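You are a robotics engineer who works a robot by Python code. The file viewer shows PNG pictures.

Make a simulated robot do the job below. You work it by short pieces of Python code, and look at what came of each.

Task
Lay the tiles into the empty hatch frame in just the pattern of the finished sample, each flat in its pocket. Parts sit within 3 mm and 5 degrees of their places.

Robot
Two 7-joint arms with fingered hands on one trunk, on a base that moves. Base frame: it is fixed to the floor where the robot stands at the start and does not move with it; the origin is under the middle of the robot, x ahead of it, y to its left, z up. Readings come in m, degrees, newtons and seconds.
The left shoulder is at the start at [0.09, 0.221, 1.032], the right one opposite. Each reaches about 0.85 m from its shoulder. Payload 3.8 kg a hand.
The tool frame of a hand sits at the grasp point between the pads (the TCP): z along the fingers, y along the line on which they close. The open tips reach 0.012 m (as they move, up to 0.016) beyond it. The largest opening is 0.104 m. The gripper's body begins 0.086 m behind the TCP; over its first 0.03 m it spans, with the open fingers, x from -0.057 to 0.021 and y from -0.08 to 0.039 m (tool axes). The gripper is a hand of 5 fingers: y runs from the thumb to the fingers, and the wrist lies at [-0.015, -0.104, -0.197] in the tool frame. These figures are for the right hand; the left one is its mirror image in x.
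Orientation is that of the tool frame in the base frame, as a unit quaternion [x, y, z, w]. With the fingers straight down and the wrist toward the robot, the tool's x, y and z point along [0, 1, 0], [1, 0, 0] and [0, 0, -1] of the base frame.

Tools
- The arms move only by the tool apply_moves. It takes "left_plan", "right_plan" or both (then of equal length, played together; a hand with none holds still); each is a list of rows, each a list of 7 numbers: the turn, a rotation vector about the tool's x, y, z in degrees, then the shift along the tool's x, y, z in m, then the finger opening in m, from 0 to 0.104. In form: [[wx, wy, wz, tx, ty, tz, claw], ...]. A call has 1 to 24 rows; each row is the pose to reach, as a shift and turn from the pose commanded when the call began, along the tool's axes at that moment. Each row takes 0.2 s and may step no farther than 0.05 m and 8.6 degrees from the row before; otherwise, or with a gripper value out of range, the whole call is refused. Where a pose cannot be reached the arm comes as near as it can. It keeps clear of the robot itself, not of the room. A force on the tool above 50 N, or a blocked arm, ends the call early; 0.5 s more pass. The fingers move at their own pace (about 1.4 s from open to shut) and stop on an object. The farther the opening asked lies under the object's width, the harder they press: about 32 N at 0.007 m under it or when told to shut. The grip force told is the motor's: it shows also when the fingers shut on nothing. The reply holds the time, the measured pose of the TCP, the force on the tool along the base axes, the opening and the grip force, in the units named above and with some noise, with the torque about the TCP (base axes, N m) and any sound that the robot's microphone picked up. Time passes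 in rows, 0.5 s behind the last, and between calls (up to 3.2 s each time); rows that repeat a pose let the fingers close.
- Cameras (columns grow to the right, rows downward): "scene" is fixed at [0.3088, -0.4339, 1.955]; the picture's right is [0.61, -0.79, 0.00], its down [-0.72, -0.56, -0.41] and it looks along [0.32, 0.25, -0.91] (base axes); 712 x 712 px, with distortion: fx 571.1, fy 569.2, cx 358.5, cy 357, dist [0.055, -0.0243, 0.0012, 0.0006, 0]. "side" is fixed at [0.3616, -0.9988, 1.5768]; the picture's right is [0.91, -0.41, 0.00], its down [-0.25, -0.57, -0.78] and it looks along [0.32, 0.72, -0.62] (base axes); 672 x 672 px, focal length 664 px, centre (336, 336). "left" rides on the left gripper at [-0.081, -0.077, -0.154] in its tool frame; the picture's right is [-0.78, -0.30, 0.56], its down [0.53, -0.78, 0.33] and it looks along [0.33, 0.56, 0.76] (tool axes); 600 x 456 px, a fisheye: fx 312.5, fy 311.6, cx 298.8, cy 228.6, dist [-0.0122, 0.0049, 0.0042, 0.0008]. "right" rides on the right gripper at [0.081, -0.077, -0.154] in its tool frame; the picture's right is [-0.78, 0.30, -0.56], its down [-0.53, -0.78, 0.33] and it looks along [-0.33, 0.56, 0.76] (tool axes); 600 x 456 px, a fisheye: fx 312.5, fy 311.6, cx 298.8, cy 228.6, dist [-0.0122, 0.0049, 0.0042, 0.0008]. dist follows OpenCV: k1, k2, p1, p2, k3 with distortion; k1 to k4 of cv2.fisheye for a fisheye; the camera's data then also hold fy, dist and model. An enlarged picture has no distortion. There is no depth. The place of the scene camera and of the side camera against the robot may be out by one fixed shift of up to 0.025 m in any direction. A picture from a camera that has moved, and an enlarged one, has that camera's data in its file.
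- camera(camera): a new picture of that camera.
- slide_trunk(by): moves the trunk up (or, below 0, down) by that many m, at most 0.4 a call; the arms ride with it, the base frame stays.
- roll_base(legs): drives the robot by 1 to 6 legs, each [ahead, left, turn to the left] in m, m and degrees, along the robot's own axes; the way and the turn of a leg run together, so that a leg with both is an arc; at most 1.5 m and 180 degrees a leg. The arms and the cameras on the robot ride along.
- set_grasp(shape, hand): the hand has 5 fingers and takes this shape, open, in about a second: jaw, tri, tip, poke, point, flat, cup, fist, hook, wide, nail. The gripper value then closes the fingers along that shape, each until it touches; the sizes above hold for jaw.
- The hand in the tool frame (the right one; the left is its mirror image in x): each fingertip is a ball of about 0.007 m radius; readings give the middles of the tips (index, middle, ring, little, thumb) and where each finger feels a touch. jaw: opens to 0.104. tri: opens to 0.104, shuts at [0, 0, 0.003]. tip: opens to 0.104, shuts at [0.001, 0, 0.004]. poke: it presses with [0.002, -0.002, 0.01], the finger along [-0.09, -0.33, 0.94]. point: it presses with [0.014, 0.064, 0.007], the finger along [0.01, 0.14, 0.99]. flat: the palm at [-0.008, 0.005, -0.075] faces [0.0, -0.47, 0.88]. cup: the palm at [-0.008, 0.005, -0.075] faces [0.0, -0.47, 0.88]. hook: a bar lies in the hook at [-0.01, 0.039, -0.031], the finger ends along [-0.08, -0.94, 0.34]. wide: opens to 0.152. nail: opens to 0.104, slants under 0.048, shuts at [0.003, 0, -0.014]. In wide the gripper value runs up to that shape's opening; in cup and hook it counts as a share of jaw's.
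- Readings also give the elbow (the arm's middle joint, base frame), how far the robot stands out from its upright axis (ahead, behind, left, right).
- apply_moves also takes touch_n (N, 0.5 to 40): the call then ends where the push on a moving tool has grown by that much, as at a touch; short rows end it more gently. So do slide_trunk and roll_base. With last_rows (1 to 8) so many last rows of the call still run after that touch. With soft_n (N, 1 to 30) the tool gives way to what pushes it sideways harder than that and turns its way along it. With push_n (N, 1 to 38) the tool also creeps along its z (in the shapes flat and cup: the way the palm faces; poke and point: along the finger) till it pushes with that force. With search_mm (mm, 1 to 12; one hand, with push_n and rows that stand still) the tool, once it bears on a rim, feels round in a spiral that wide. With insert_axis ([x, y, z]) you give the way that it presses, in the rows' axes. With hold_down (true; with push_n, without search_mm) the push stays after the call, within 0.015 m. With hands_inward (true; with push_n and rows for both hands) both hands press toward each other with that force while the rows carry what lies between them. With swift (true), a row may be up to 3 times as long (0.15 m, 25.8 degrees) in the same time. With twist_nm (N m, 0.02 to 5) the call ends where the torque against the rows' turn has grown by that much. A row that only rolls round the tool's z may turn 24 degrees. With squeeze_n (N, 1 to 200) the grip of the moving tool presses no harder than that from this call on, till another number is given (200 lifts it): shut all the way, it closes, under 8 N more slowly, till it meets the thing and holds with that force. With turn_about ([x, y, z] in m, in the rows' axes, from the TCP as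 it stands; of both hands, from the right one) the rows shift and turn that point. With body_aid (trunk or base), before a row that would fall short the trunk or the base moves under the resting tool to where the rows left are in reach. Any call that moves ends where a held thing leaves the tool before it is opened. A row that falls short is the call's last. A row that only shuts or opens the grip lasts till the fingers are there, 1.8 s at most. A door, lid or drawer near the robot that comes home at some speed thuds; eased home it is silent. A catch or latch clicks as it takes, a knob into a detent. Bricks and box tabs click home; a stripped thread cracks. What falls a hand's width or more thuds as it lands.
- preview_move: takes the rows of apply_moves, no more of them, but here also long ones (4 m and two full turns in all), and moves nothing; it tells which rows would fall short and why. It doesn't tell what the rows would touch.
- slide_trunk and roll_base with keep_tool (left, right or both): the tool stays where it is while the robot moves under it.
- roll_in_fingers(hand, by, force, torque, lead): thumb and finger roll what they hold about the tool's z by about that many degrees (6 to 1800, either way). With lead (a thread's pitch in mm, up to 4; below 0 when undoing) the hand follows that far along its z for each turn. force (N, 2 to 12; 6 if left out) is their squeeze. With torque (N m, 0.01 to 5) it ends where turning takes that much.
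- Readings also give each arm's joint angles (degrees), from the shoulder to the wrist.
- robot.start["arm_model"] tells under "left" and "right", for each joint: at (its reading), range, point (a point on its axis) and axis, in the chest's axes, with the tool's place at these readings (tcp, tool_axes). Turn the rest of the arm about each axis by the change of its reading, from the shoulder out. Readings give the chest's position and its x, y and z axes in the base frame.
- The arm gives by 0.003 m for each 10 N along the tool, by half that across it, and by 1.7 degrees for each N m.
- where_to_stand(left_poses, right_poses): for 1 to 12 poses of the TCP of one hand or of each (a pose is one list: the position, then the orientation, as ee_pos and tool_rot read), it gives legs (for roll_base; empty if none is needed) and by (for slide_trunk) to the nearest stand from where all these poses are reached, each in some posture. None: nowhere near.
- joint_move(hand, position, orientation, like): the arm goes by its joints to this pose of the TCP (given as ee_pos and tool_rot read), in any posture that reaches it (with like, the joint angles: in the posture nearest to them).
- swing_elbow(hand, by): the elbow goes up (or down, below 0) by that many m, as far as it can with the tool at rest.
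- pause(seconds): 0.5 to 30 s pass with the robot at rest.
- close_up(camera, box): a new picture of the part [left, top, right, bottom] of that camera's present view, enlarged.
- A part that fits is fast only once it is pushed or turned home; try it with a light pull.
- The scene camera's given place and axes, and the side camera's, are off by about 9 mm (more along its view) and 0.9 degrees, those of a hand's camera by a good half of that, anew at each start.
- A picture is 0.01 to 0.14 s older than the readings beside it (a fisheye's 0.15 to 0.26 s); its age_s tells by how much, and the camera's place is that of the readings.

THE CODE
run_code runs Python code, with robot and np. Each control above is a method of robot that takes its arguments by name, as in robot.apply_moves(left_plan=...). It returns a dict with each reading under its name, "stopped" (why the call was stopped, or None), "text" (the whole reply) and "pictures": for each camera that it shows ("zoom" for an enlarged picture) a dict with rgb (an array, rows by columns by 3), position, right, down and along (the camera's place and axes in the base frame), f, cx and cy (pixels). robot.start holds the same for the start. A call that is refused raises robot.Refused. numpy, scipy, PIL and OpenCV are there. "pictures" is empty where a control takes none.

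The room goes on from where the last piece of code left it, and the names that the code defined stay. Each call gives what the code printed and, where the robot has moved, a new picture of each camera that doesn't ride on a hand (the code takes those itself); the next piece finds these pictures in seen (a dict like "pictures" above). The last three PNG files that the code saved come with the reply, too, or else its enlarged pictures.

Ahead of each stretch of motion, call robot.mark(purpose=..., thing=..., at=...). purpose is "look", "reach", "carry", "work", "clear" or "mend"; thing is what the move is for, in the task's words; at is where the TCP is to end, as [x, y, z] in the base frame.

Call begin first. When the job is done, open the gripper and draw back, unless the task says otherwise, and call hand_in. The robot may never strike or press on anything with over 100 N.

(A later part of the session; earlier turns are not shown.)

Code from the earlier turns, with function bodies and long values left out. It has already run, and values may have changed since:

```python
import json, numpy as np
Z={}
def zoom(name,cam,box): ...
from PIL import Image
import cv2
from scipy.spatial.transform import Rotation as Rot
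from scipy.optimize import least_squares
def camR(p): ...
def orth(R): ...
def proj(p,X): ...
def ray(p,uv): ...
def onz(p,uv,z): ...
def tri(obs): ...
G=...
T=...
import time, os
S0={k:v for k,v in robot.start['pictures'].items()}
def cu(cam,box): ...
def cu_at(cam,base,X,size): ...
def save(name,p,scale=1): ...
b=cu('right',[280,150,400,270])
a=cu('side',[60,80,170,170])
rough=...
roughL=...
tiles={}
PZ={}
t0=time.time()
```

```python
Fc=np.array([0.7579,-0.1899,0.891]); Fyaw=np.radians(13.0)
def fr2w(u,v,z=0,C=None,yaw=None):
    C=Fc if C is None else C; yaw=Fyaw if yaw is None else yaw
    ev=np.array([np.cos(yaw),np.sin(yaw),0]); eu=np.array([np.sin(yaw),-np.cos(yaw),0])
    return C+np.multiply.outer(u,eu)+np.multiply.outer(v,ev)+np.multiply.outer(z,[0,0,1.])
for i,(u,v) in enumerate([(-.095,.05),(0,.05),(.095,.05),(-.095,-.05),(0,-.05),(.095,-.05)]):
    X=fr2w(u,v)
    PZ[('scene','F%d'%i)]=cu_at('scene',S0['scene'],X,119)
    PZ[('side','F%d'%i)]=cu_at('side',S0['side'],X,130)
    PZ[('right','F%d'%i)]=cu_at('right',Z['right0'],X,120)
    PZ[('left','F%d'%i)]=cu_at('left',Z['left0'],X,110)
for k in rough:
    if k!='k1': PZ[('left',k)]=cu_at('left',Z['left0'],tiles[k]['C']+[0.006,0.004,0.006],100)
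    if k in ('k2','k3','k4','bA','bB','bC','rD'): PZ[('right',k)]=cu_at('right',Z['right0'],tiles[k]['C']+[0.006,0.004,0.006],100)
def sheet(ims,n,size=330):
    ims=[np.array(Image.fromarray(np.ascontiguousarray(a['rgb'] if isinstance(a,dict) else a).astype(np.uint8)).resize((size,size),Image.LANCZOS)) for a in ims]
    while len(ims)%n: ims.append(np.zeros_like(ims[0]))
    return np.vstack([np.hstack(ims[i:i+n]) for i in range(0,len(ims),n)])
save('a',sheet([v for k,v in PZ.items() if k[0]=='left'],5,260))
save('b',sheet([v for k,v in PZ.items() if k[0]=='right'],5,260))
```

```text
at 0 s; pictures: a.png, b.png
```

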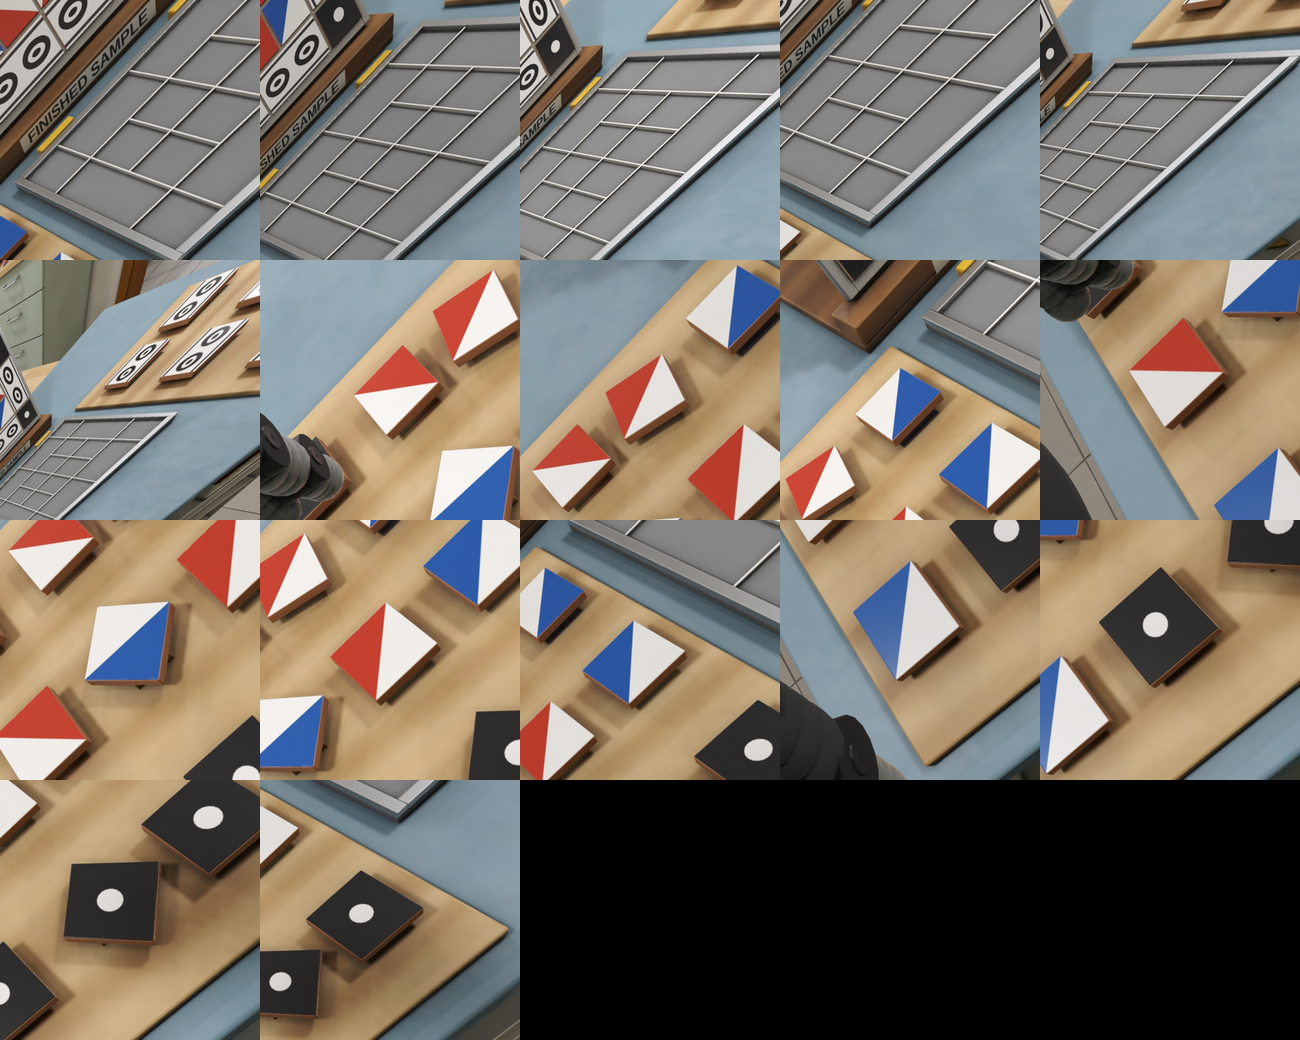

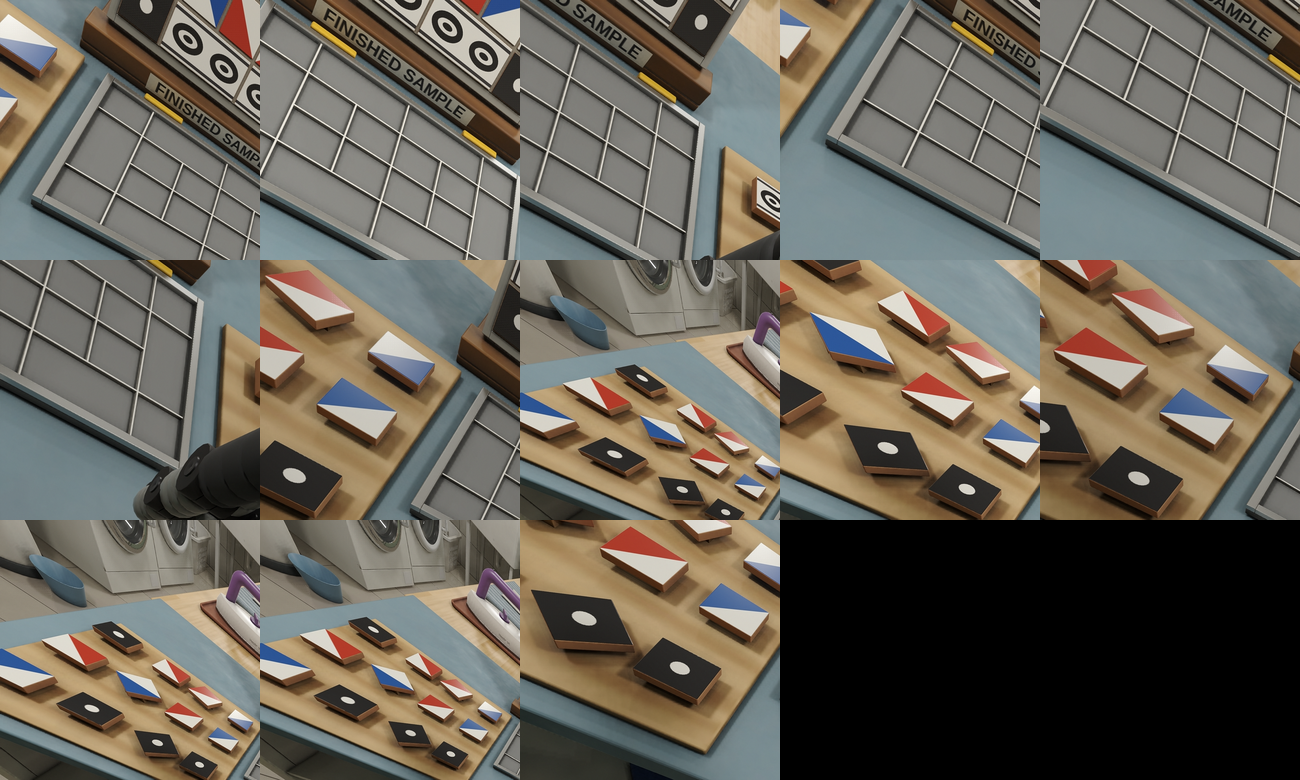

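```python
lib=r'''
import numpy as np, cv2
from scipy.spatial.transform import Rotation as Rot
from scipy.optimize import least_squares
from scipy.ndimage import gaussian_filter1d, map_coordinates
'''
exec(lib)
CAL={c:np.zeros(6) for c in ['scene','side','left','right']}
def cor(p,cal=None,cam=None):
    cam=cam or p['cam']; d=(cal if cal is not None else CAL[cam])
    R=orth(camR(p)); q=dict(p); q['position']=np.asarray(p['position'])+R@d[:3]
    R2=R@Rot.from_rotvec(d[3:6]).as_matrix(); q['right'],q['down'],q['along']=R2.T
    return q
for n in Z: Z[n]['cam']={'s':'scene','d':'side','z':'side','l':'left','r':'right'}[n[0]]
for n in S0: S0[n]['cam']=n
pts={}
for k,(a,b,c,d) in G.items():
    o=[(Z['s_frame'],a),(Z['d_frame'],b),(Z['right0'],np.array(d)/2)]
    pts['g'+k]=o
pts['g11'].append((Z['left0'],np.array((851,172))/2)) if False else None
for k,(a,b,c,d) in T.items():
    o=[(Z['s_tray'],a),(Z['d_tray'],b)]
    if c: o+=[(Z['left0'],np.array(c)/2),(Z['right0'],np.array(d)/2)]
    pts[k]=o
pts['tr1']=[(Z['s_tray'],(689,220)),(Z['d_tray'],(660,311)),(Z['left0'],(750/2,182/2)),(Z['right0'],(374/2,45/2))]
pts['tr2']=[(Z['s_tray'],(452,642)),(Z['d_tray'],(202,484)),(Z['left0'],(1057/2,397/2)),(Z['right0'],(193/2,288/2))]
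pts['tr3']=[(Z['s_tray'],(15,447)),(Z['left0'],(706/2,723/2))]
pts['tr4']=[(Z['s_tray'],(286,60)),(Z['d_tray'],(415,131))]
pts['fc']=[(Z['s_frame'],(24,391)),(Z['d_frame'],(26,237)),(Z['left0'],(973/2,273/2)),(Z['right0'],(294/2,197/2))]
pts['fc2']=[(Z['s_frame'],(556,623)),(Z['d_frame'],(344,530)),(Z['left0'],(1159/2,60/2))]
pts['l6a']=[(Z['s_long'],(393,510)),(Z['d_long'],(292,422))]
pts['l6b']=[(Z['s_long'],(475,546)),(Z['d_long'],(352,479))]
pts['l2b']=[(Z['s_long'],(543,238)),(Z['d_long'],(553,307))]
pts['l1a']=[(Z['s_long'],(255,127)),(Z['d_long'],(340,153))]
names=list(pts); cams=list(CAL)
SIG={'scene':[.009,.009,.014,.009,.009,.009],'side':[.009,.009,.014,.009,.009,.009],'left':[.003,.003,.005,.005,.005,.005],'right':[.003,.003,.005,.005,.005,.005]}
def res(x):
    cal={c:x[6*i:6*i+6] for i,c in enumerate(cams)}; X=x[24:].reshape(-1,3); r=[]
    for n,P in zip(names,X):
        for p,uv in pts[n]: r+=list((proj(cor(p,cal[p['cam']]),P)[0]-np.array(uv))/(1.5 if p['cam'] in('scene','side') else .8))
    for c in cams: r+=list(cal[c]/SIG[c])
    ks=[names.index(k) for k in ['k1','k2','k3','k4','l6a','l6b','l2b','l1a']]
    r+=list((X[ks,2]-X[ks,2].mean())/0.0003)
    ks=[names.index(k) for k in ['g11','g15','g31','g35','g23']]
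    r+=list((X[ks,2]-X[ks,2].mean())/0.0003)
    return np.array(r)
x0=np.r_[np.zeros(24),np.concatenate([tri(pts[n])[0] for n in names])]
s=least_squares(res,x0,loss='soft_l1',x_scale=0.01)
print(s.cost,np.abs(s.fun).max())
for i,c in enumerate(cams): CAL[c]=s.x[6*i:6*i+6]; print(c,CAL[c])
X0=dict(zip(names,s.x[24:].reshape(-1,3)))
for n in names: print(n,X0[n])
```

```text
30.79758672828422 12.794784625175808
scene [ 0.0022 -0.0049  0.0082  0.0042  0.0043  0.014 ]
side [ 0.0023 -0.0007  0.0215  0.0017 -0.0001 -0.0041]
left [-0.002   0.0013 -0.0031  0.0006  0.0014  0.0003]
right [ 0.0012  0.0017  0.0057  0.0003  0.0052 -0.0021]
g11 [ 0.7924 -0.0775  0.8937]
g15 [ 0.8352 -0.2804  0.8937]
g31 [ 0.6932 -0.0996  0.8938]
g35 [ 0.734  -0.3023  0.8938]
g23 [ 0.7641 -0.1899  0.8938]
k1 [0.7251 0.2841 0.9062]
k2 [0.5367 0.16   0.9062]
k3 [0.553  0.0772 0.9062]
k4 [0.5659 0.0105 0.9062]
tr1 [0.845  0.0243 0.8861]
tr2 [ 0.5166 -0.0467  0.8874]
tr3 [0.4484 0.258  0.8966]
tr4 [0.7786 0.3333 0.8892]
fc [ 0.6218 -0.0545  0.8966]
fc2 [ 0.6894 -0.3699  0.8945]
l6a [ 0.6989 -0.6266  0.9062]
l6b [ 0.7096 -0.6755  0.9062]
l2b [ 0.9116 -0.6212  0.9062]
l1a [ 0.8675 -0.4338  0.9062]
at 0 s; pictures: none, as the robot has not moved
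```

```python
for n in names:
    print(n,[(p['cam'],np.round(proj(cor(p),X0[n])[0]-np.array(uv),1).tolist()) for p,uv in pts[n]])
def axes(yaw): return np.array([np.cos(yaw),np.sin(yaw),0]),np.array([-np.sin(yaw),np.cos(yaw),0])
def samp(q,X,order=1):
    sh=X.shape[:-1]; uv=proj(q,X.reshape(-1,3)).reshape(sh+(2,)).astype(np.float32)
    if uv.ndim==2: uv=uv[None]
    out=cv2.remap(q['rgb'],uv[...,0],uv[...,1],cv2.INTER_LINEAR,borderMode=cv2.BORDER_CONSTANT).astype(float)
    H,W=q['rgb'].shape[:2]; ok=(uv[...,0]>1)&(uv[...,0]<W-2)&(uv[...,1]>1)&(uv[...,1]<H-2)
    return out.reshape(sh+(3,)),ok.reshape(sh)
def rect(q,C,yaw,ha,hb=None,res=0.0002):
    # picture seen from above: up = direction yaw, right = yaw-90
    hb=hb or ha; e1,e2=axes(yaw)
    a=np.arange(ha,-ha,-res); b=np.arange(hb,-hb,-res)
    X=C+a[:,None,None]*e1+b[None,:,None]*e2
    return samp(q,X)[0]
ZT=0.9062
for k,t in tiles.items():
    src=Z['s_long'] if t['long'] else Z['s_tray']; c=(roughL if t['long'] else rough)[k]
    P=onz(cor(src),c,ZT); t['C']=P.mean(0); d=(P[0]-P[1])+(P[3]-P[2]); t['yaw']=np.arctan2(d[1],d[0])
ims=[]
for cam in ['scene','side','left','right']:
    for k in ['rA','rB','bA','bC','k3','k4','L1']:
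        if (cam,k) in PZ:
            im=rect(cor(PZ[(cam,k)]),tiles[k]['C'],tiles[k]['yaw'],0.035 if k[0]!='L' else .06)
        else: im=np.zeros((10,10,3))
        ims.append(im)
save('a',sheet(ims,7,200))
```

```text
g11 [('scene', [-0.7, 0.1]), ('side', [-0.1, 0.7]), ('right', [1.2, -1.7])]
g15 [('scene', [0.5, 0.5]), ('side', [-0.8, -0.4]), ('right', [0.8, -10.2])]
g31 [('scene', [0.5, -0.0]), ('side', [0.0, -0.0]), ('right', [-0.5, 0.1])]
g35 [('scene', [0.3, 0.7]), ('side', [0.4, 0.1]), ('right', [-1.0, -0.4])]
g23 [('scene', [-0.0, -0.8]), ('side', [-0.0, 0.6]), ('right', [-0.2, 0.5])]
k1 [('scene', [-0.2, -0.2]), ('side', [0.1, 0.7])]
k2 [('scene', [-0.1, 0.5]), ('side', [-0.9, 0.7]), ('left', [-0.4, -0.6]), ('right', [0.1, -0.5])]
k3 [('scene', [0.3, -0.1]), ('side', [-0.1, -0.1]), ('left', [0.0, 0.0]), ('right', [-0.1, -0.0])]
k4 [('scene', [0.4, -0.6]), ('side', [0.1, 0.0]), ('left', [0.2, -0.0]), ('right', [-0.5, 0.2])]
tr1 [('scene', [-0.6, 0.7]), ('side', [1.1, -2.0]), ('left', [-0.0, 0.1]), ('right', [0.0, 3.0])]
tr2 [('scene', [-1.2, 0.1]), ('side', [1.1, -0.7]), ('left', [-0.0, -0.1]), ('right', [0.2, 0.9])]
tr3 [('scene', [0.2, -0.3]), ('left', [0.1, 0.2])]
tr4 [('scene', [0.2, -0.2]), ('side', [-0.3, 0.1])]
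fc [('scene', [0.7, 0.5]), ('side', [-0.3, -1.4]), ('left', [-0.4, 1.4]), ('right', [0.8, 0.2])]
fc2 [('scene', [-0.7, -1.3]), ('side', [-0.0, 1.1]), ('left', [0.6, -0.8])]
l6a [('scene', [0.1, 0.4]), ('side', [0.1, -0.5])]
l6b [('scene', [-0.3, -0.1]), ('side', [0.1, 0.3])]
l2b [('scene', [0.3, -0.2]), ('side', [-0.3, 0.1])]
l1a [('scene', [0.1, 0.1]), ('side', [0.0, -0.2])]
at 0 s; pictures: a.png
```

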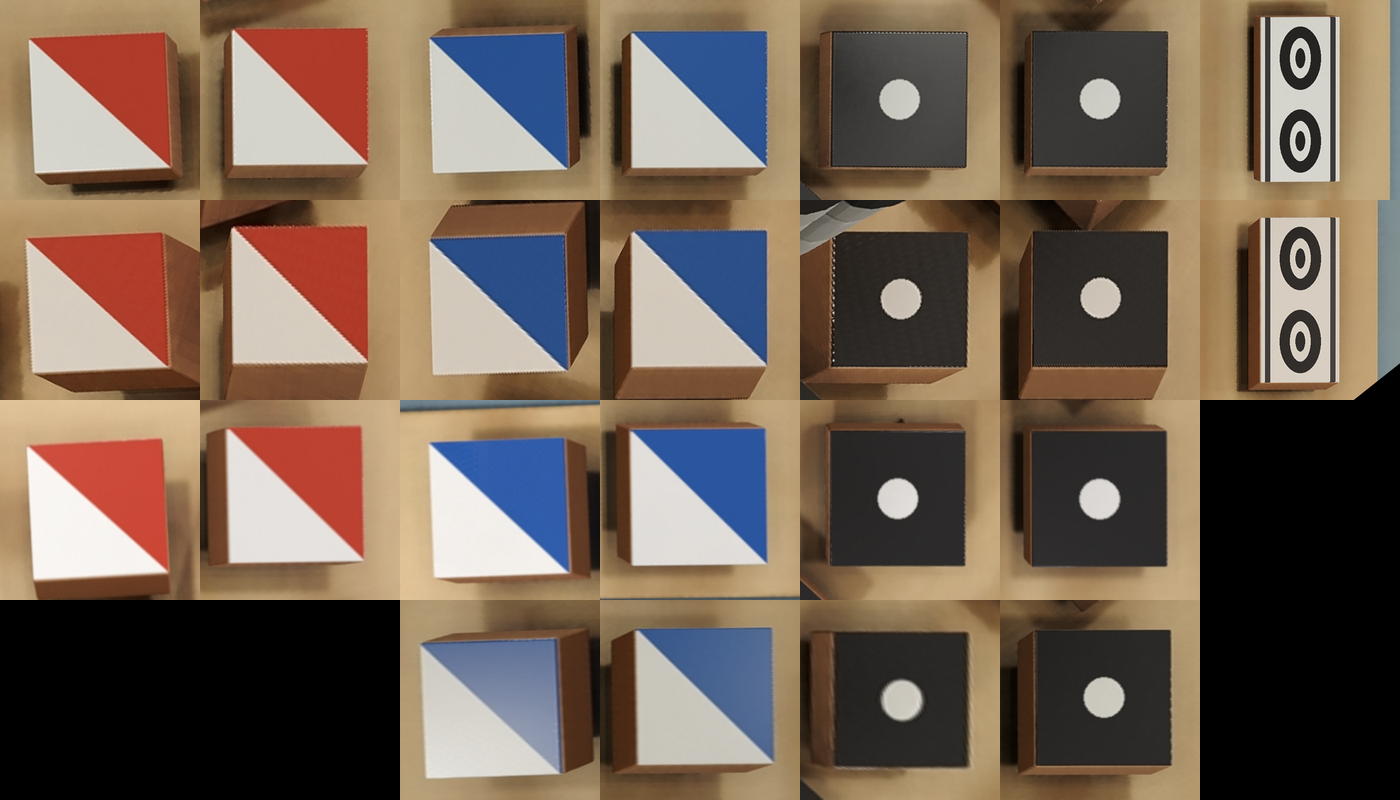

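```python
def profile(q,P0,P1,n,rng,step=0.00005,ns=24):
    s=np.arange(rng[0],rng[1],step); t=np.linspace(0,1,ns)
    X=(P0+t[:,None]*(P1-P0))[:,None,:]+s[None,:,None]*n
    im,ok=samp(q,X)
    if not ok.all(): return None,None
    return s,im.mean(0)
def peak(g,i):
    if 0<i<len(g)-1:
        d=g[i-1]-2*g[i]+g[i+1]
        if d<0: return i+0.5*(g[i-1]-g[i+1])/d
    return float(i)
def pxmm(q,X,n):
    a=proj(q,[X,X+n*0.001]); return np.linalg.norm(a[1]-a[0])
def tile_lines(C,yaw,ha,hb):
    e1,e2=axes(yaw)
    return [(C+e1*ha,e2,e1,hb),(C-e1*ha,e2,-e1,hb),(C+e2*hb,e1,e2,ha),(C-e2*hb,e1,-e2,ha)]
def tile_edges(p,C,yaw,ha,hb,rng=0.003,long=False,q=None,lines=None):
    q=q or cor(p); out=[]
    for j,(M,t,n,h) in enumerate(lines or tile_lines(C,yaw,ha,hb)):
        segs=np.linspace(-0.8*h,0.8*h,7)
        if long and j<2: segs=np.linspace(-0.55*h,0.55*h,6)
        for a,b in zip(segs[:-1],segs[1:]):
            lo=-rng
            s,pr=profile(q,M+a*t,M+b*t,n,(lo,rng))
            if s is None: continue
            sig=max(0.00012,0.0008/pxmm(q,M,n))/0.00005
            d=gaussian_filter1d(pr,sig,axis=0,order=1,mode='nearest')
            if long: g=np.maximum(-d[:,2],0)   # white to wood: blue falls
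            else: g=np.linalg.norm(d,axis=1)
            g=g*sig*2.5
            pk=[i for i in range(1,len(g)-1) if g[i]>=g[i-1] and g[i]>g[i+1] and g[i]>max(22,0.3*g.max())]
            if not pk: continue
            i=pk[-1] if long and j>=2 and False else pk[0]
            if long and j>=2:
                # skip the fall from white into the black stripe
                pk=[i for i in pk if s[i]>-0.0018]
                if not pk: continue
                i=pk[0]
            off=np.interp(peak(g,i),np.arange(len(s)),s)
            out.append((j,proj(q,M+(a+b)/2*t+off*n)[0],off))
    return out
# ribs: (kind, index, from, to) in pitches
RIBS=[('v',1,-3,3),('v',-1,-3,3),('v',0,-2,2),('u',-2,-2,2),('u',2,-2,2),('u',0,-2,2),('u',-1,-1,1),('u',1,-1,1)]
FR=dict(C=X0['g23'].copy(),yaw=np.arctan2(*( (X0['g11']-X0['g31'])+(X0['g15']-X0['g35']))[[1,0]]),p=0.052,w=0.002)
def rib_line(F,kind,i):
    ev,el=axes(F['yaw']); eu=-el
    return (F['C']+ev*i*F['p'],eu,ev) if kind=='v' else (F['C']+eu*i*F['p'],ev,eu)
def rib_edges(p,F,rng=0.0035,q=None,skip=None):
    q=q or cor(p); out=[]
    for j,(kind,i,a,b) in enumerate(RIBS):
        M,t,n=rib_line(F,kind,i)
        for c in range(a,b):
            for f0,f1 in [(.15,.5),(.5,.85)]:
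                if skip and skip(kind,i,c): continue
                P0=M+t*(c+f0)*F['p'];P1=M+t*(c+f1)*F['p']
                if (P0-q['position'])@q['along']<0.03: continue
                s,pr=profile(q,P0,P1,n,(-rng-.001,rng+.001))
                if s is None: continue
                sc=pxmm(q,P0,n)
                if sc<1.2: continue
                sig=max(0.0001,0.0007/sc)/0.00005
                y=gaussian_filter1d(pr.mean(1),sig,mode='nearest'); g=np.gradient(y)
                k=np.argmax(y)
                if y[k]-np.median(y)<30 and y[k]-y.min()<50: continue
                far=np.sign((P0-q['position'])@n)
                w=int(0.0024/0.00005)
                if far>0:
                    seg=np.arange(k,min(k+w,len(g)-1)); 
                    if len(seg)<5: continue
                    m=seg[np.argmax(-g[seg])]; off=np.interp(peak(-g,m),np.arange(len(s)),s)
                else:
                    seg=np.arange(max(k-w,1),k+1)
                    if len(seg)<5: continue
                    m=seg[np.argmax(g[seg])]; off=np.interp(peak(g,m),np.arange(len(s)),s)
                out.append((j,far,proj(q,(P0+P1)/2+off*n)[0],off-far*F['w']/2))
    return out
DIM=dict(a=0.047,l=0.099)
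def collect(rng):
    OB=[]
    for (cam,k),p in PZ.items():
        if k[0]=='F':
            e=rib_edges(p,FR,rng)
            if e: OB.append(dict(p=p,kind='F',j=np.array([a[0] for a in e]),far=np.array([a[1] for a in e]),uv=np.array([a[2] for a in e]),off=np.array([a[3] for a in e])))
        else:
            t=tiles[k]; e=tile_edges(p,t['C'],t['yaw'],DIM['l' if t['long'] else 'a']/2,DIM['a']/2,rng,t['long'])
            if e: OB.append(dict(p=p,kind=k,j=np.array([a[0] for a in e]),uv=np.array([a[1] for a in e]),off=np.array([a[2] for a in e])))
    for o in OB:
        o['R']=orth(camR(o['p'])); o['dc']=ray(o['p'],o['uv'])@o['R']; o['o']=np.asarray(o['p']['position'],float)
    return OB
tn=list(tiles)
def pack(): return np.r_[np.concatenate([CAL[c] for c in cams]),FR['C'],FR['yaw'],FR['p'],FR['w'],DIM['a'],DIM['l'],tiles['k1']['C'][2],np.concatenate([[t['C'][0],t['C'][1],t['yaw']] for t in tiles.values()])]
def unpack(x):
    cal={c:x[6*i:6*i+6] for i,c in enumerate(cams)}
    F=dict(C=x[24:27],yaw=x[27],p=x[28],w=x[29]); D=dict(a=x[30],l=x[31])
    TT={k:dict(C=np.r_[x[33+3*i:35+3*i],x[32]],yaw=x[35+3*i],long=tiles[k]['long']) for i,k in enumerate(tn)}
    return cal,F,D,TT
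def obres(o,cal,F,D,TT):
    d=cal[o['p']['cam']]; org=o['o']+o['R']@d[:3]; dirs=o['dc']@(o['R']@Rot.from_rotvec(d[3:6]).as_matrix()).T
    if o['kind']=='F':
        L=[rib_line(F,r[0],r[1]) for r in RIBS]; M=np.array([l[0] for l in L])[o['j']]; t=np.array([l[1] for l in L])[o['j']]; n=np.array([l[2] for l in L])[o['j']]
        M=M+n*o['far'][:,None]*F['w']/2
    else:
        T_=TT[o['kind']]; L=tile_lines(T_['C'],T_['yaw'],D['l' if T_['long'] else 'a']/2,D['a']/2)
        M=np.array([l[0] for l in L])[o['j']]; t=np.array([l[1] for l in L])[o['j']]
    nn=np.cross(dirs,t); nn/=np.linalg.norm(nn,axis=1)[:,None]
    return np.einsum('ij,ij->i',nn,M-org)
def BA(OB):
    def f(x):
        cal,F,D,TT=unpack(x)
        return np.concatenate([obres(o,cal,F,D,TT)/0.00015 for o in OB]+[np.repeat(cal[c]/SIG[c]/2,4)*2 for c in cams])
    s=least_squares(f,pack(),loss='soft_l1',x_scale=0.01,max_nfev=25)
    cal,F,D,TT=unpack(s.x); CAL.update(cal); FR.update(F); DIM.update(D)
    for k in tn: tiles[k].update(TT[k])
    return s
for rng in [0.003,0.002]:
    OB=collect(rng); t0=time.time(); s=BA(OB)
    print(len(s.fun),np.median(np.abs(s.fun))*.15,time.time()-t0,FR,DIM,tiles['k1']['C'])
    for c in cams: print(c,CAL[c], np.median(np.abs(np.concatenate([obres(o,CAL,FR,DIM,tiles) for o in OB if o['p']['cam']==c])))*1000)
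```

```text
2362 0.05715407228126107 33.895395278930664 {'C': array([ 0.6448, -0.1635,  1.0351]), 'yaw': np.float64(0.2131570902625228), 'p': np.float64(0.03372949579913197), 'w': np.float64(0.001508342779567993)} {'a': np.float64(0.030880526554079295), 'l': np.float64(0.0646762696008458)} [0.6178 0.1443 1.043 ]
scene [-0.0668  0.0003  0.2544  0.0051  0.0105  0.0073] 0.04356842392547189
side [-0.1041 -0.1061  0.2996 -0.0012 -0.0017 -0.0084] 0.04087244527033185
left [ 0.0501 -0.0476 -0.0283 -0.     -0.0017  0.0035] 0.04148728999000227
right [-0.0009 -0.0433  0.0049  0.0098  0.0083 -0.0057] 0.36440511825697186
2400 0.016033830910263704 30.317717790603638 {'C': array([ 0.372 , -0.1846,  1.2236]), 'yaw': np.float64(0.21234985321854985), 'p': np.float64(0.0052927246655662605), 'w': np.float64(0.000294949320146071)} {'a': np.float64(0.004831221177061828), 'l': np.float64(0.010130266620892898)} [ 0.3678 -0.1363  1.2249]
scene [-0.1673  0.1164  0.631   0.003   0.009   0.0087] 0.012722935330043185
side [-0.3273 -0.1839  0.6915 -0.0007 -0.0023 -0.0072] 0.013247922892032846
left [ 0.2208 -0.0791 -0.1072  0.0002 -0.      0.0053] 0.013759357890242088
right [-0.0001 -0.0087 -0.0018  0.0068  0.0093 -0.0079] 0.052117822613132955
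at 0 s; pictures: none, as the robot has not moved
```

```python
pts['g15']=pts['g15'][:2]
def res(x):
    cal={c:x[6*i:6*i+6] for i,c in enumerate(cams)}; X=x[24:].reshape(-1,3); r=[]
    for n,P in zip(names,X):
        for p,uv in pts[n]: r+=list((proj(cor(p,cal[p['cam']]),P)[0]-np.array(uv))/(1.5 if p['cam'] in('scene','side') else .8))
    for c in cams: r+=list(cal[c]/SIG[c])
    ks=[names.index(k) for k in ['k1','k2','k3','k4','l6a','l6b','l2b','l1a']]
    r+=list((X[ks,2]-X[ks,2].mean())/0.0003)
    ks=[names.index(k) for k in ['g11','g15','g31','g35','g23']]
    r+=list((X[ks,2]-X[ks,2].mean())/0.0003)
    return np.array(r)
s=least_squares(res,x0,loss='soft_l1',x_scale=0.01)
for i,c in enumerate(cams): CAL[c]=s.x[6*i:6*i+6]
X0=dict(zip(names,s.x[24:].reshape(-1,3))); ZT=X0['k1'][2]
for k,t in tiles.items():
    src=Z['s_long'] if t['long'] else Z['s_tray']; c=(roughL if t['long'] else rough)[k]
    P=onz(cor(src),c,ZT); t['C']=P.mean(0); d=(P[0]-P[1])+(P[3]-P[2]); t['yaw']=np.arctan2(d[1],d[0])
FR=dict(C=X0['g23'].copy(),yaw=np.arctan2(*( (X0['g11']-X0['g31'])+(X0['g15']-X0['g35']))[[1,0]]),p=0.0517,w=0.002)
DIM=dict(a=0.047,l=0.099)
def obres(o,cal,F,D,TT):
    d=cal[o['p']['cam']]; org=o['o']+o['R']@d[:3]; dirs=o['dc']@(o['R']@Rot.from_rotvec(d[3:6]).as_matrix()).T
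    if o['kind']=='F':
        L=[rib_line(F,r[0],r[1]) for r in RIBS]; M=np.array([l[0] for l in L])[o['j']]; t=np.array([l[1] for l in L])[o['j']]; n=np.array([l[2] for l in L])[o['j']]
        M=M+n*o['far'][:,None]*F['w']/2
    else:
        T_=TT[o['kind']]; L=tile_lines(T_['C'],T_['yaw'],D['l' if T_['long'] else 'a']/2,D['a']/2)
        M=np.array([l[0] for l in L])[o['j']]; t=np.array([l[1] for l in L])[o['j']]
    nn=np.cross(dirs,t); nn/=np.linalg.norm(nn,axis=1)[:,None]
    dist=(M[:,2]-org[2])/dirs[:,2]
    return np.einsum('ij,ij->i',nn,M-org)/dist
ASIG={'scene':.00015,'side':.00015,'left':.0004,'right':.0004}
def rob(r): return np.sign(r)*np.sqrt(2*np.log1p(r*r/2))
def BA(OB):
    def f(x):
        cal,F,D,TT=unpack(x)
        return np.concatenate([rob(obres(o,cal,F,D,TT)/ASIG[o['p']['cam']])*0.4 for o in OB]+[cal[c]/SIG[c] for c in cams])
    s=least_squares(f,pack(),x_scale=0.01,max_nfev=25)
    cal,F,D,TT=unpack(s.x); CAL.update(cal); FR.update(F); DIM.update(D)
    for k in tn: tiles[k].update(TT[k])
    return s
for rng in [0.0035,0.002]:
    OB=collect(rng); t0=time.time(); s=BA(OB)
    print(len(s.fun),s.cost,time.time()-t0,FR,DIM,tiles['k1']['C'])
    for c in cams: print(c,CAL[c], np.median(np.abs(np.concatenate([obres(o,CAL,FR,DIM,tiles) for o in OB if o['p']['cam']==c])))*1000)
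for o in OB:
    r=obres(o,CAL,FR,DIM,tiles)*1000
    print(o['p']['cam'],o['kind'],len(r),np.round(np.median(np.abs(r)),2),end=' | ')
```

```text
2184 57.043199459381945 28.010276079177856 {'C': array([ 0.7668, -0.1879,  0.8933]), 'yaw': np.float64(0.21258745391176678), 'p': np.float64(0.05192661241234894), 'w': np.float64(0.0016907998428928063)} {'a': np.float64(0.047669624790230625), 'l': np.float64(0.09971739843292476)} [0.7249 0.2867 0.9051]
scene [-0.0037 -0.0063  0.0048  0.0049  0.0095  0.0073] 0.026927633026210443
side [ 0.006  -0.0052  0.0161 -0.0017 -0.0016 -0.0083] 0.025736166301264518
left [-0.0023  0.0012 -0.004   0.0005 -0.0026  0.0034] 0.0769316336591761
right [ 0.0013  0.0026  0.0069 -0.0002  0.0012 -0.0003] 0.09084358297774363
2313 51.78817715770828 13.461849689483643 {'C': array([ 0.7668, -0.1878,  0.8933]), 'yaw': np.float64(0.21267702774445407), 'p': np.float64(0.051922181070686316), 'w': np.float64(0.0016751603350915873)} {'a': np.float64(0.04766922994016828), 'l': np.float64(0.09971017580666687)} [0.7248 0.2868 0.9051]
scene [-0.0036 -0.0063  0.0048  0.0048  0.0094  0.0073] 0.02811174365717609
side [ 0.0061 -0.0052  0.0162 -0.0017 -0.0017 -0.0083] 0.02554755211445357
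left [-0.0023  0.0012 -0.004   0.0004 -0.0026  0.0035] 0.07351406368391473
right [ 0.0013  0.0026  0.0069 -0.0005  0.0009 -0.0002] 0.06579561319080228
scene k1 24 0.03 | side k1 24 0.04 | scene rA 24 0.02 | side rA 24 0.03 | scene rB 24 0.05 | side rB 24 0.04 | scene bA 24 0.03 | side bA 24 0.02 | scene rC 24 0.02 | side rC 24 0.02 | scene bB 24 0.07 | side bB 24 0.04 | scene rD 24 0.02 | side rD 24 0.03 | scene bC 24 0.03 | side bC 24 0.02 | scene bD 24 0.15 | side bD 24 0.03 | scene k2 24 0.43 | side k2 20 0.07 | scene k3 24 0.46 | side k3 24 0.09 | scene k4 24 0.05 | side k4 24 0.04 | scene L1 22 0.07 | side L1 22 0.04 | scene L2 22 0.04 | side L2 22 0.04 | scene L3 22 0.08 | side L3 22 0.02 | scene L4 22 0.06 | side L4 22 0.02 | scene L5 22 0.07 | side L5 22 0.03 | scene L6 22 0.06 | side L6 22 0.04 | scene F 38 0.01 | side F 47 0.02 | right F 40 0.11 | left F 39 0.08 | scene F 49 0.02 | side F 52 0.02 | right F 57 0.04 | left F 58 0.06 | scene F 31 0.02 | side F 34 0.02 | right F 39 0.07 | left F 58 0.04 | scene F 34 0.02 | side F 32 0.02 | right F 35 0.05 | left F 45 0.08 | scene F 50 0.02 | side F 53 0.02 | right F 53 0.03 | left F 54 0.04 | scene F 38 0.02 | side F 42 0.01 | right F 34 0.03 | left F 9 0.46 | left rA 24 0.05 | left rB 24 0.14 | left bA 24 0.12 | right bA 24 0.45 | left rC 24 0.07 | left bB 24 0.09 | right bB 24 0.08 | left rD 24 0.05 | right rD 24 0.04 | left bC 24 0.02 | right bC 24 0.09 | left bD 24 0.19 | left k2 24 0.08 | right k2 24 0.2 | left k3 24 0.12 | right k3 24 0.26 | left k4 24 0.11 | right k4 24 0.23 |
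at 0 s; pictures: none, as the robot has not moved
```

```python
def FW(u,v,z=0.0): return fr2w(u,v,z,FR['C'],FR['yaw'])
ev,el=axes(FR['yaw']); eu=-el; ez=np.array([0,0,1.])
def vprof(q,P0,P1,rng,label):
    s,pr=profile(q,P0,P1,ez,rng)
    if s is None: print(label,'out'); return
    g=np.linalg.norm(gaussian_filter1d(pr,3,axis=0,order=1),axis=1)
    pk=[i for i in range(1,len(g)-1) if g[i]>=g[i-1] and g[i]>g[i+1] and g[i]>0.7]
    print(label,[(round(s[i]*1000,2),round(g[i],1)) for i in pk])
q=cor(Z['z1'])
vprof(q,FW(0.104+.0008,-0.095),FW(0.104+.0008,-0.06),(-.009,.003),'rib side')
vprof(q,FW(0.06,-0.0528),FW(0.095,-0.0528),(-.009,.003),'rib front')
for k in ['bC','bA','L5','L1']:
    t=tiles[k]; q=cor(PZ[('side',k)])
    for M,tt,n,h in tile_lines(t['C'],t['yaw'],DIM['l' if t['long'] else 'a']/2+.00015,DIM['a']/2+.00015):
        if (q['position']-M)@n>0.2: vprof(q,M-tt*h*.6,M+tt*h*.6,(-.016,.003),k)
# rim and others by triangulation
a=cu_at('scene',cor(S0['scene']),FW(.156,-.104),60); b=cu_at('side',cor(S0['side']),FW(.156,-.104),60)
save('a',np.hstack([a['rgb'][:672],b['rgb']]))
A_,B_=a,b
for k,t in tiles.items():
    d=t['C']-FR['C']; print(k,t['C'],round(np.degrees(t['yaw']),2),'uv',np.round([d@eu,d@ev],4),round(np.degrees(t['yaw']-FR['yaw']),1))
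Z['d_sample']['cam']='side'; save('b',Z['d_sample'])
```

```text
rib side [(np.float64(-7.4), np.float64(1.2)), (np.float64(-6.6), np.float64(0.8)), (np.float64(-5.5), np.float64(1.1)), (np.float64(-4.1), np.float64(1.6)), (np.float64(-3.5), np.float64(7.4)), (np.float64(-1.7), np.float64(0.9)), (np.float64(-0.05), np.float64(11.5)), (np.float64(1.3), np.float64(1.3)), (np.float64(1.95), np.float64(16.2)), (np.float64(2.55), np.float64(1.4))]
rib front [(np.float64(-3.55), np.float64(8.7)), (np.float64(-2.85), np.float64(0.8)), (np.float64(-0.8), np.float64(1.1)), (np.float64(-0.0), np.float64(19.1)), (np.float64(1.0), np.float64(1.0)), (np.float64(1.65), np.float64(1.9)), (np.float64(2.35), np.float64(16.9))]
bC [(np.float64(-12.2), np.float64(2.4)), (np.float64(-11.6), np.float64(1.4)), (np.float64(-8.95), np.float64(3.3)), (np.float64(-8.2), np.float64(10.1)), (np.float64(-7.55), np.float64(1.0)), (np.float64(0.15), np.float64(13.0)), (np.float64(0.9), np.float64(0.8))]
bC [(np.float64(-8.9), np.float64(1.3)), (np.float64(-8.1), np.float64(1.8)), (np.float64(-1.05), np.float64(0.7)), (np.float64(0.25), np.float64(10.0))]
bA [(np.float64(-12.35), np.float64(1.7)), (np.float64(-8.95), np.float64(0.9)), (np.float64(-8.3), np.float64(9.6)), (np.float64(-7.6), np.float64(1.0)), (np.float64(-0.45), np.float64(6.8)), (np.float64(0.1), np.float64(11.8))]
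bA [(np.float64(-15.75), np.float64(1.1)), (np.float64(-8.3), np.float64(2.0)), (np.float64(-0.7), np.float64(9.6)), (np.float64(-0.05), np.float64(8.7)), (np.float64(0.45), np.float64(4.4))]
L5 [(np.float64(-13.95), np.float64(0.8)), (np.float64(-10.05), np.float64(3.2)), (np.float64(-8.65), np.float64(1.1)), (np.float64(-8.05), np.float64(8.5)), (np.float64(-7.35), np.float64(1.1)), (np.float64(-0.45), np.float64(3.9)), (np.float64(0.35), np.float64(10.7))]
L5 [(np.float64(-15.5), np.float64(2.9)), (np.float64(-8.15), np.float64(4.6)), (np.float64(-7.6), np.float64(0.7)), (np.float64(-0.4), np.float64(8.8)), (np.float64(0.2), np.float64(8.2))]
L1 [(np.float64(-10.4), np.float64(2.9)), (np.float64(-8.7), np.float64(0.8)), (np.float64(-8.05), np.float64(5.9)), (np.float64(0.3), np.float64(10.5))]
L1 [(np.float64(-15.3), np.float64(2.5)), (np.float64(-13.6), np.float64(1.5)), (np.float64(-9.55), np.float64(1.9)), (np.float64(-8.25), np.float64(6.8)), (np.float64(-7.65), np.float64(0.7)), (np.float64(-0.45), np.float64(7.9)), (np.float64(0.1), np.float64(10.8)), (np.float64(2.7), np.float64(3.0))]
k1 [0.7248 0.2868 0.9051] 102.21 uv [-0.4728  0.0591] 90.0
rA [0.7442 0.2016 0.9051] 12.14 uv [-0.3854  0.0601] -0.0
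rB [0.7545 0.1325 0.9051] 84.95 uv [-0.3157  0.0556] 72.8
bA [0.7713 0.0523 0.9051] -77.79 uv [-0.2337  0.055 ] -90.0
rC [0.6226 0.2599 0.9051] 12.17 uv [-0.4681 -0.0464] -0.0
bB [0.6455 0.1845 0.9051] -123.94 uv [-0.3896 -0.04  ] -136.1
rD [0.6556 0.1073 0.9051] 102.19 uv [-0.312  -0.0464] 90.0
bC [0.672  0.0311 0.9051] 102.19 uv [-0.234  -0.0464] 90.0
bD [0.5202 0.2376 0.9051] 102.27 uv [-0.4679 -0.1512] 90.1
k2 [0.5368 0.1615 0.9051] 102.12 uv [-0.39  -0.151] 89.9
k3 [0.553  0.0783 0.9051] 144.39 uv [-0.3052 -0.1528] 132.2
k4 [0.5664 0.0114 0.9051] 102.15 uv [-0.2371 -0.1539] 90.0
L1 [ 0.8785 -0.4575  0.9051] 103.35 uv [0.2872 0.0523] 91.2
L2 [ 0.9131 -0.5971  0.9051] 103.34 uv [0.431  0.0566] 91.2
L3 [ 0.7786 -0.4797  0.9051] 103.35 uv [ 0.2878 -0.0501] 91.2
L4 [ 0.8084 -0.6247  0.9051] 103.34 uv [ 0.4358 -0.0515] 91.2
L5 [ 0.6747 -0.5061  0.9051] 103.35 uv [ 0.2916 -0.1572] 91.2
L6 [ 0.7094 -0.6517  0.9051] 103.34 uv [ 0.4413 -0.154 ] 91.2
at 0 s; pictures: a.png, b.png
```

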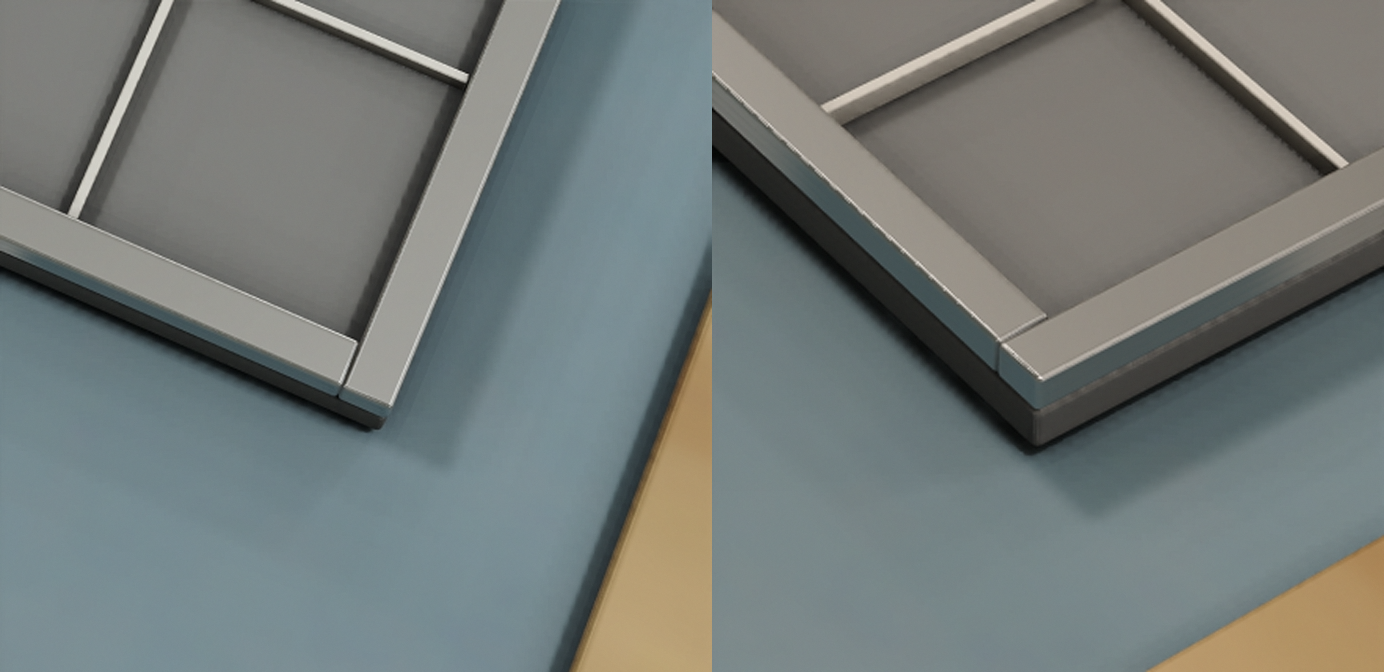

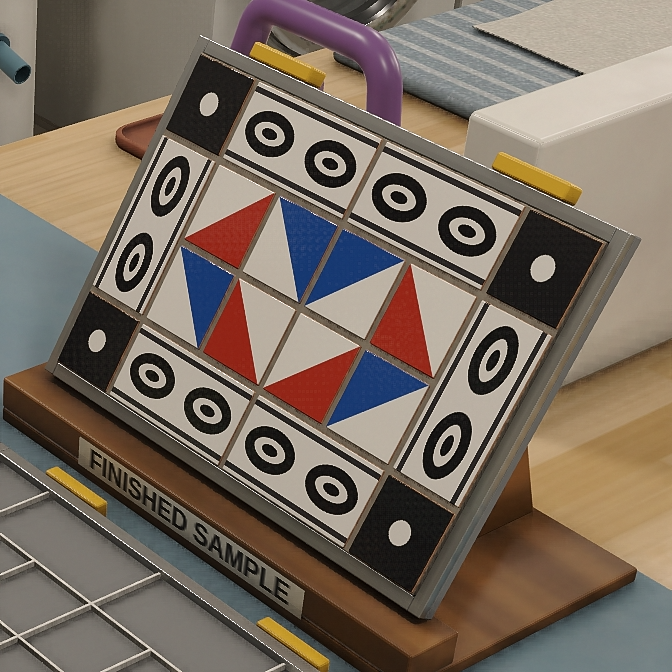

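```python
def uvz(X):
    d=np.asarray(X)-FR['C']; return np.stack([d@eu,d@ev,d@ez],-1)
def t2(pa,a,pb,b,l):
    X,e=tri([(cor(pa),a),(cor(pb),b)]); print(l,X,uvz(X),round(e[0]*1000,2)); return X
t2(A_,(391,405),B_,(329,378),'rim outer'); t2(A_,(357,342),B_,(334,317),'rim inner'); t2(A_,(381,428),B_,(324,446),'bottom')
ss,ds=Z['s_sample'],Z['d_sample']
SD=[t2(ss,(165,109),ds,(209,104),'dot TL'),t2(ss,(593,264),ds,(543,268),'dot TR'),t2(ss,(495,502),ds,(400,532),'dot BR'),t2(ss,(105,350),ds,(97,341),'dot BL')]
t2(ss,(130,29),ds,(201,38),'top left'); t2(ss,(535,596),ds,(425,655),'base front right?'); t2(ss,(12,396),ds,(4,379),'base front left')
t2(Z['s_tray'],(452,642),Z['d_tray'],(202,484),'tray corner')
zt=0.884
for uv in [(108,341),(653,590),(246,149)]: X=onz(cor(S0['scene']),uv,zt)[0]; print('table',X,uvz(X))
# sample rectified
o=np.mean(SD,0); a=(SD[1]-SD[0]+SD[2]-SD[3]); a/=np.linalg.norm(a); b=(SD[0]-SD[3]+SD[1]-SD[2]); b/=np.linalg.norm(b); print(a,b,np.degrees(np.arcsin(b[2])))
SA=(o,a,b)
uu=np.arange(-.18,.18,.0004); vv=np.arange(.13,-.13,-.0004)
save('a',samp(cor(ss),o+uu[None,:,None]*a+vv[:,None,None]*b)[0])
def top(p,z,ur=(-.55,.55),vr=(-.3,.25),res=.0008):
    uu=np.arange(ur[0],ur[1],res); vv=np.arange(vr[1],vr[0],-res)
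    return samp(cor(p),FR['C']+uu[None,:,None]*eu+vv[:,None,None]*ev+ez*z)[0]
save('b',top(S0['scene'],0.012))
```

```text
rim outer [ 0.6928 -0.3712  0.8951] [ 0.1636 -0.111   0.0018] 0.03
rim inner [ 0.6985 -0.3608  0.8946] [ 0.1546 -0.1032  0.0014] 0.01
bottom [ 0.6925 -0.3714  0.8832] [ 0.1638 -0.1113 -0.0101] 0.16
dot TL [0.9844 0.0167 1.0846] [-0.1539  0.2559  0.1914] 0.02
dot TR [ 1.0389 -0.2377  1.085 ] [0.1062 0.2555 0.1918] 0.16
dot BR [ 0.9627 -0.2537  0.9503] [0.1058 0.1775 0.0571] 0.31
dot BL [0.9083 0.0001 0.9496] [-0.1538  0.178   0.0564] 0.16
top left [0.999  0.0546 1.1101] [-0.188   0.2782  0.2168] 1.16
base front right? [ 0.9531 -0.3016  0.9022] [0.1506 0.1581 0.009 ] 1.91
base front left [0.866  0.0429 0.9098] [-0.2046  0.1457  0.0166] 0.94
tray corner [ 0.5171 -0.0465  0.8864] [-0.1908 -0.2142 -0.0068] 0.75
table [0.4187 0.2944 0.884 ] [-0.5449 -0.2385 -0.0093]
table [ 0.659  -0.8027  0.884 ] [ 0.5783 -0.2351 -0.0093]
table [0.9813 0.419  0.884 ] [-0.5478  0.3378 -0.0093]
[ 0.2094 -0.9778  0.0022] [0.4892 0.1047 0.8659] 59.980306795229914
at 0 s; pictures: a.png, b.png
```

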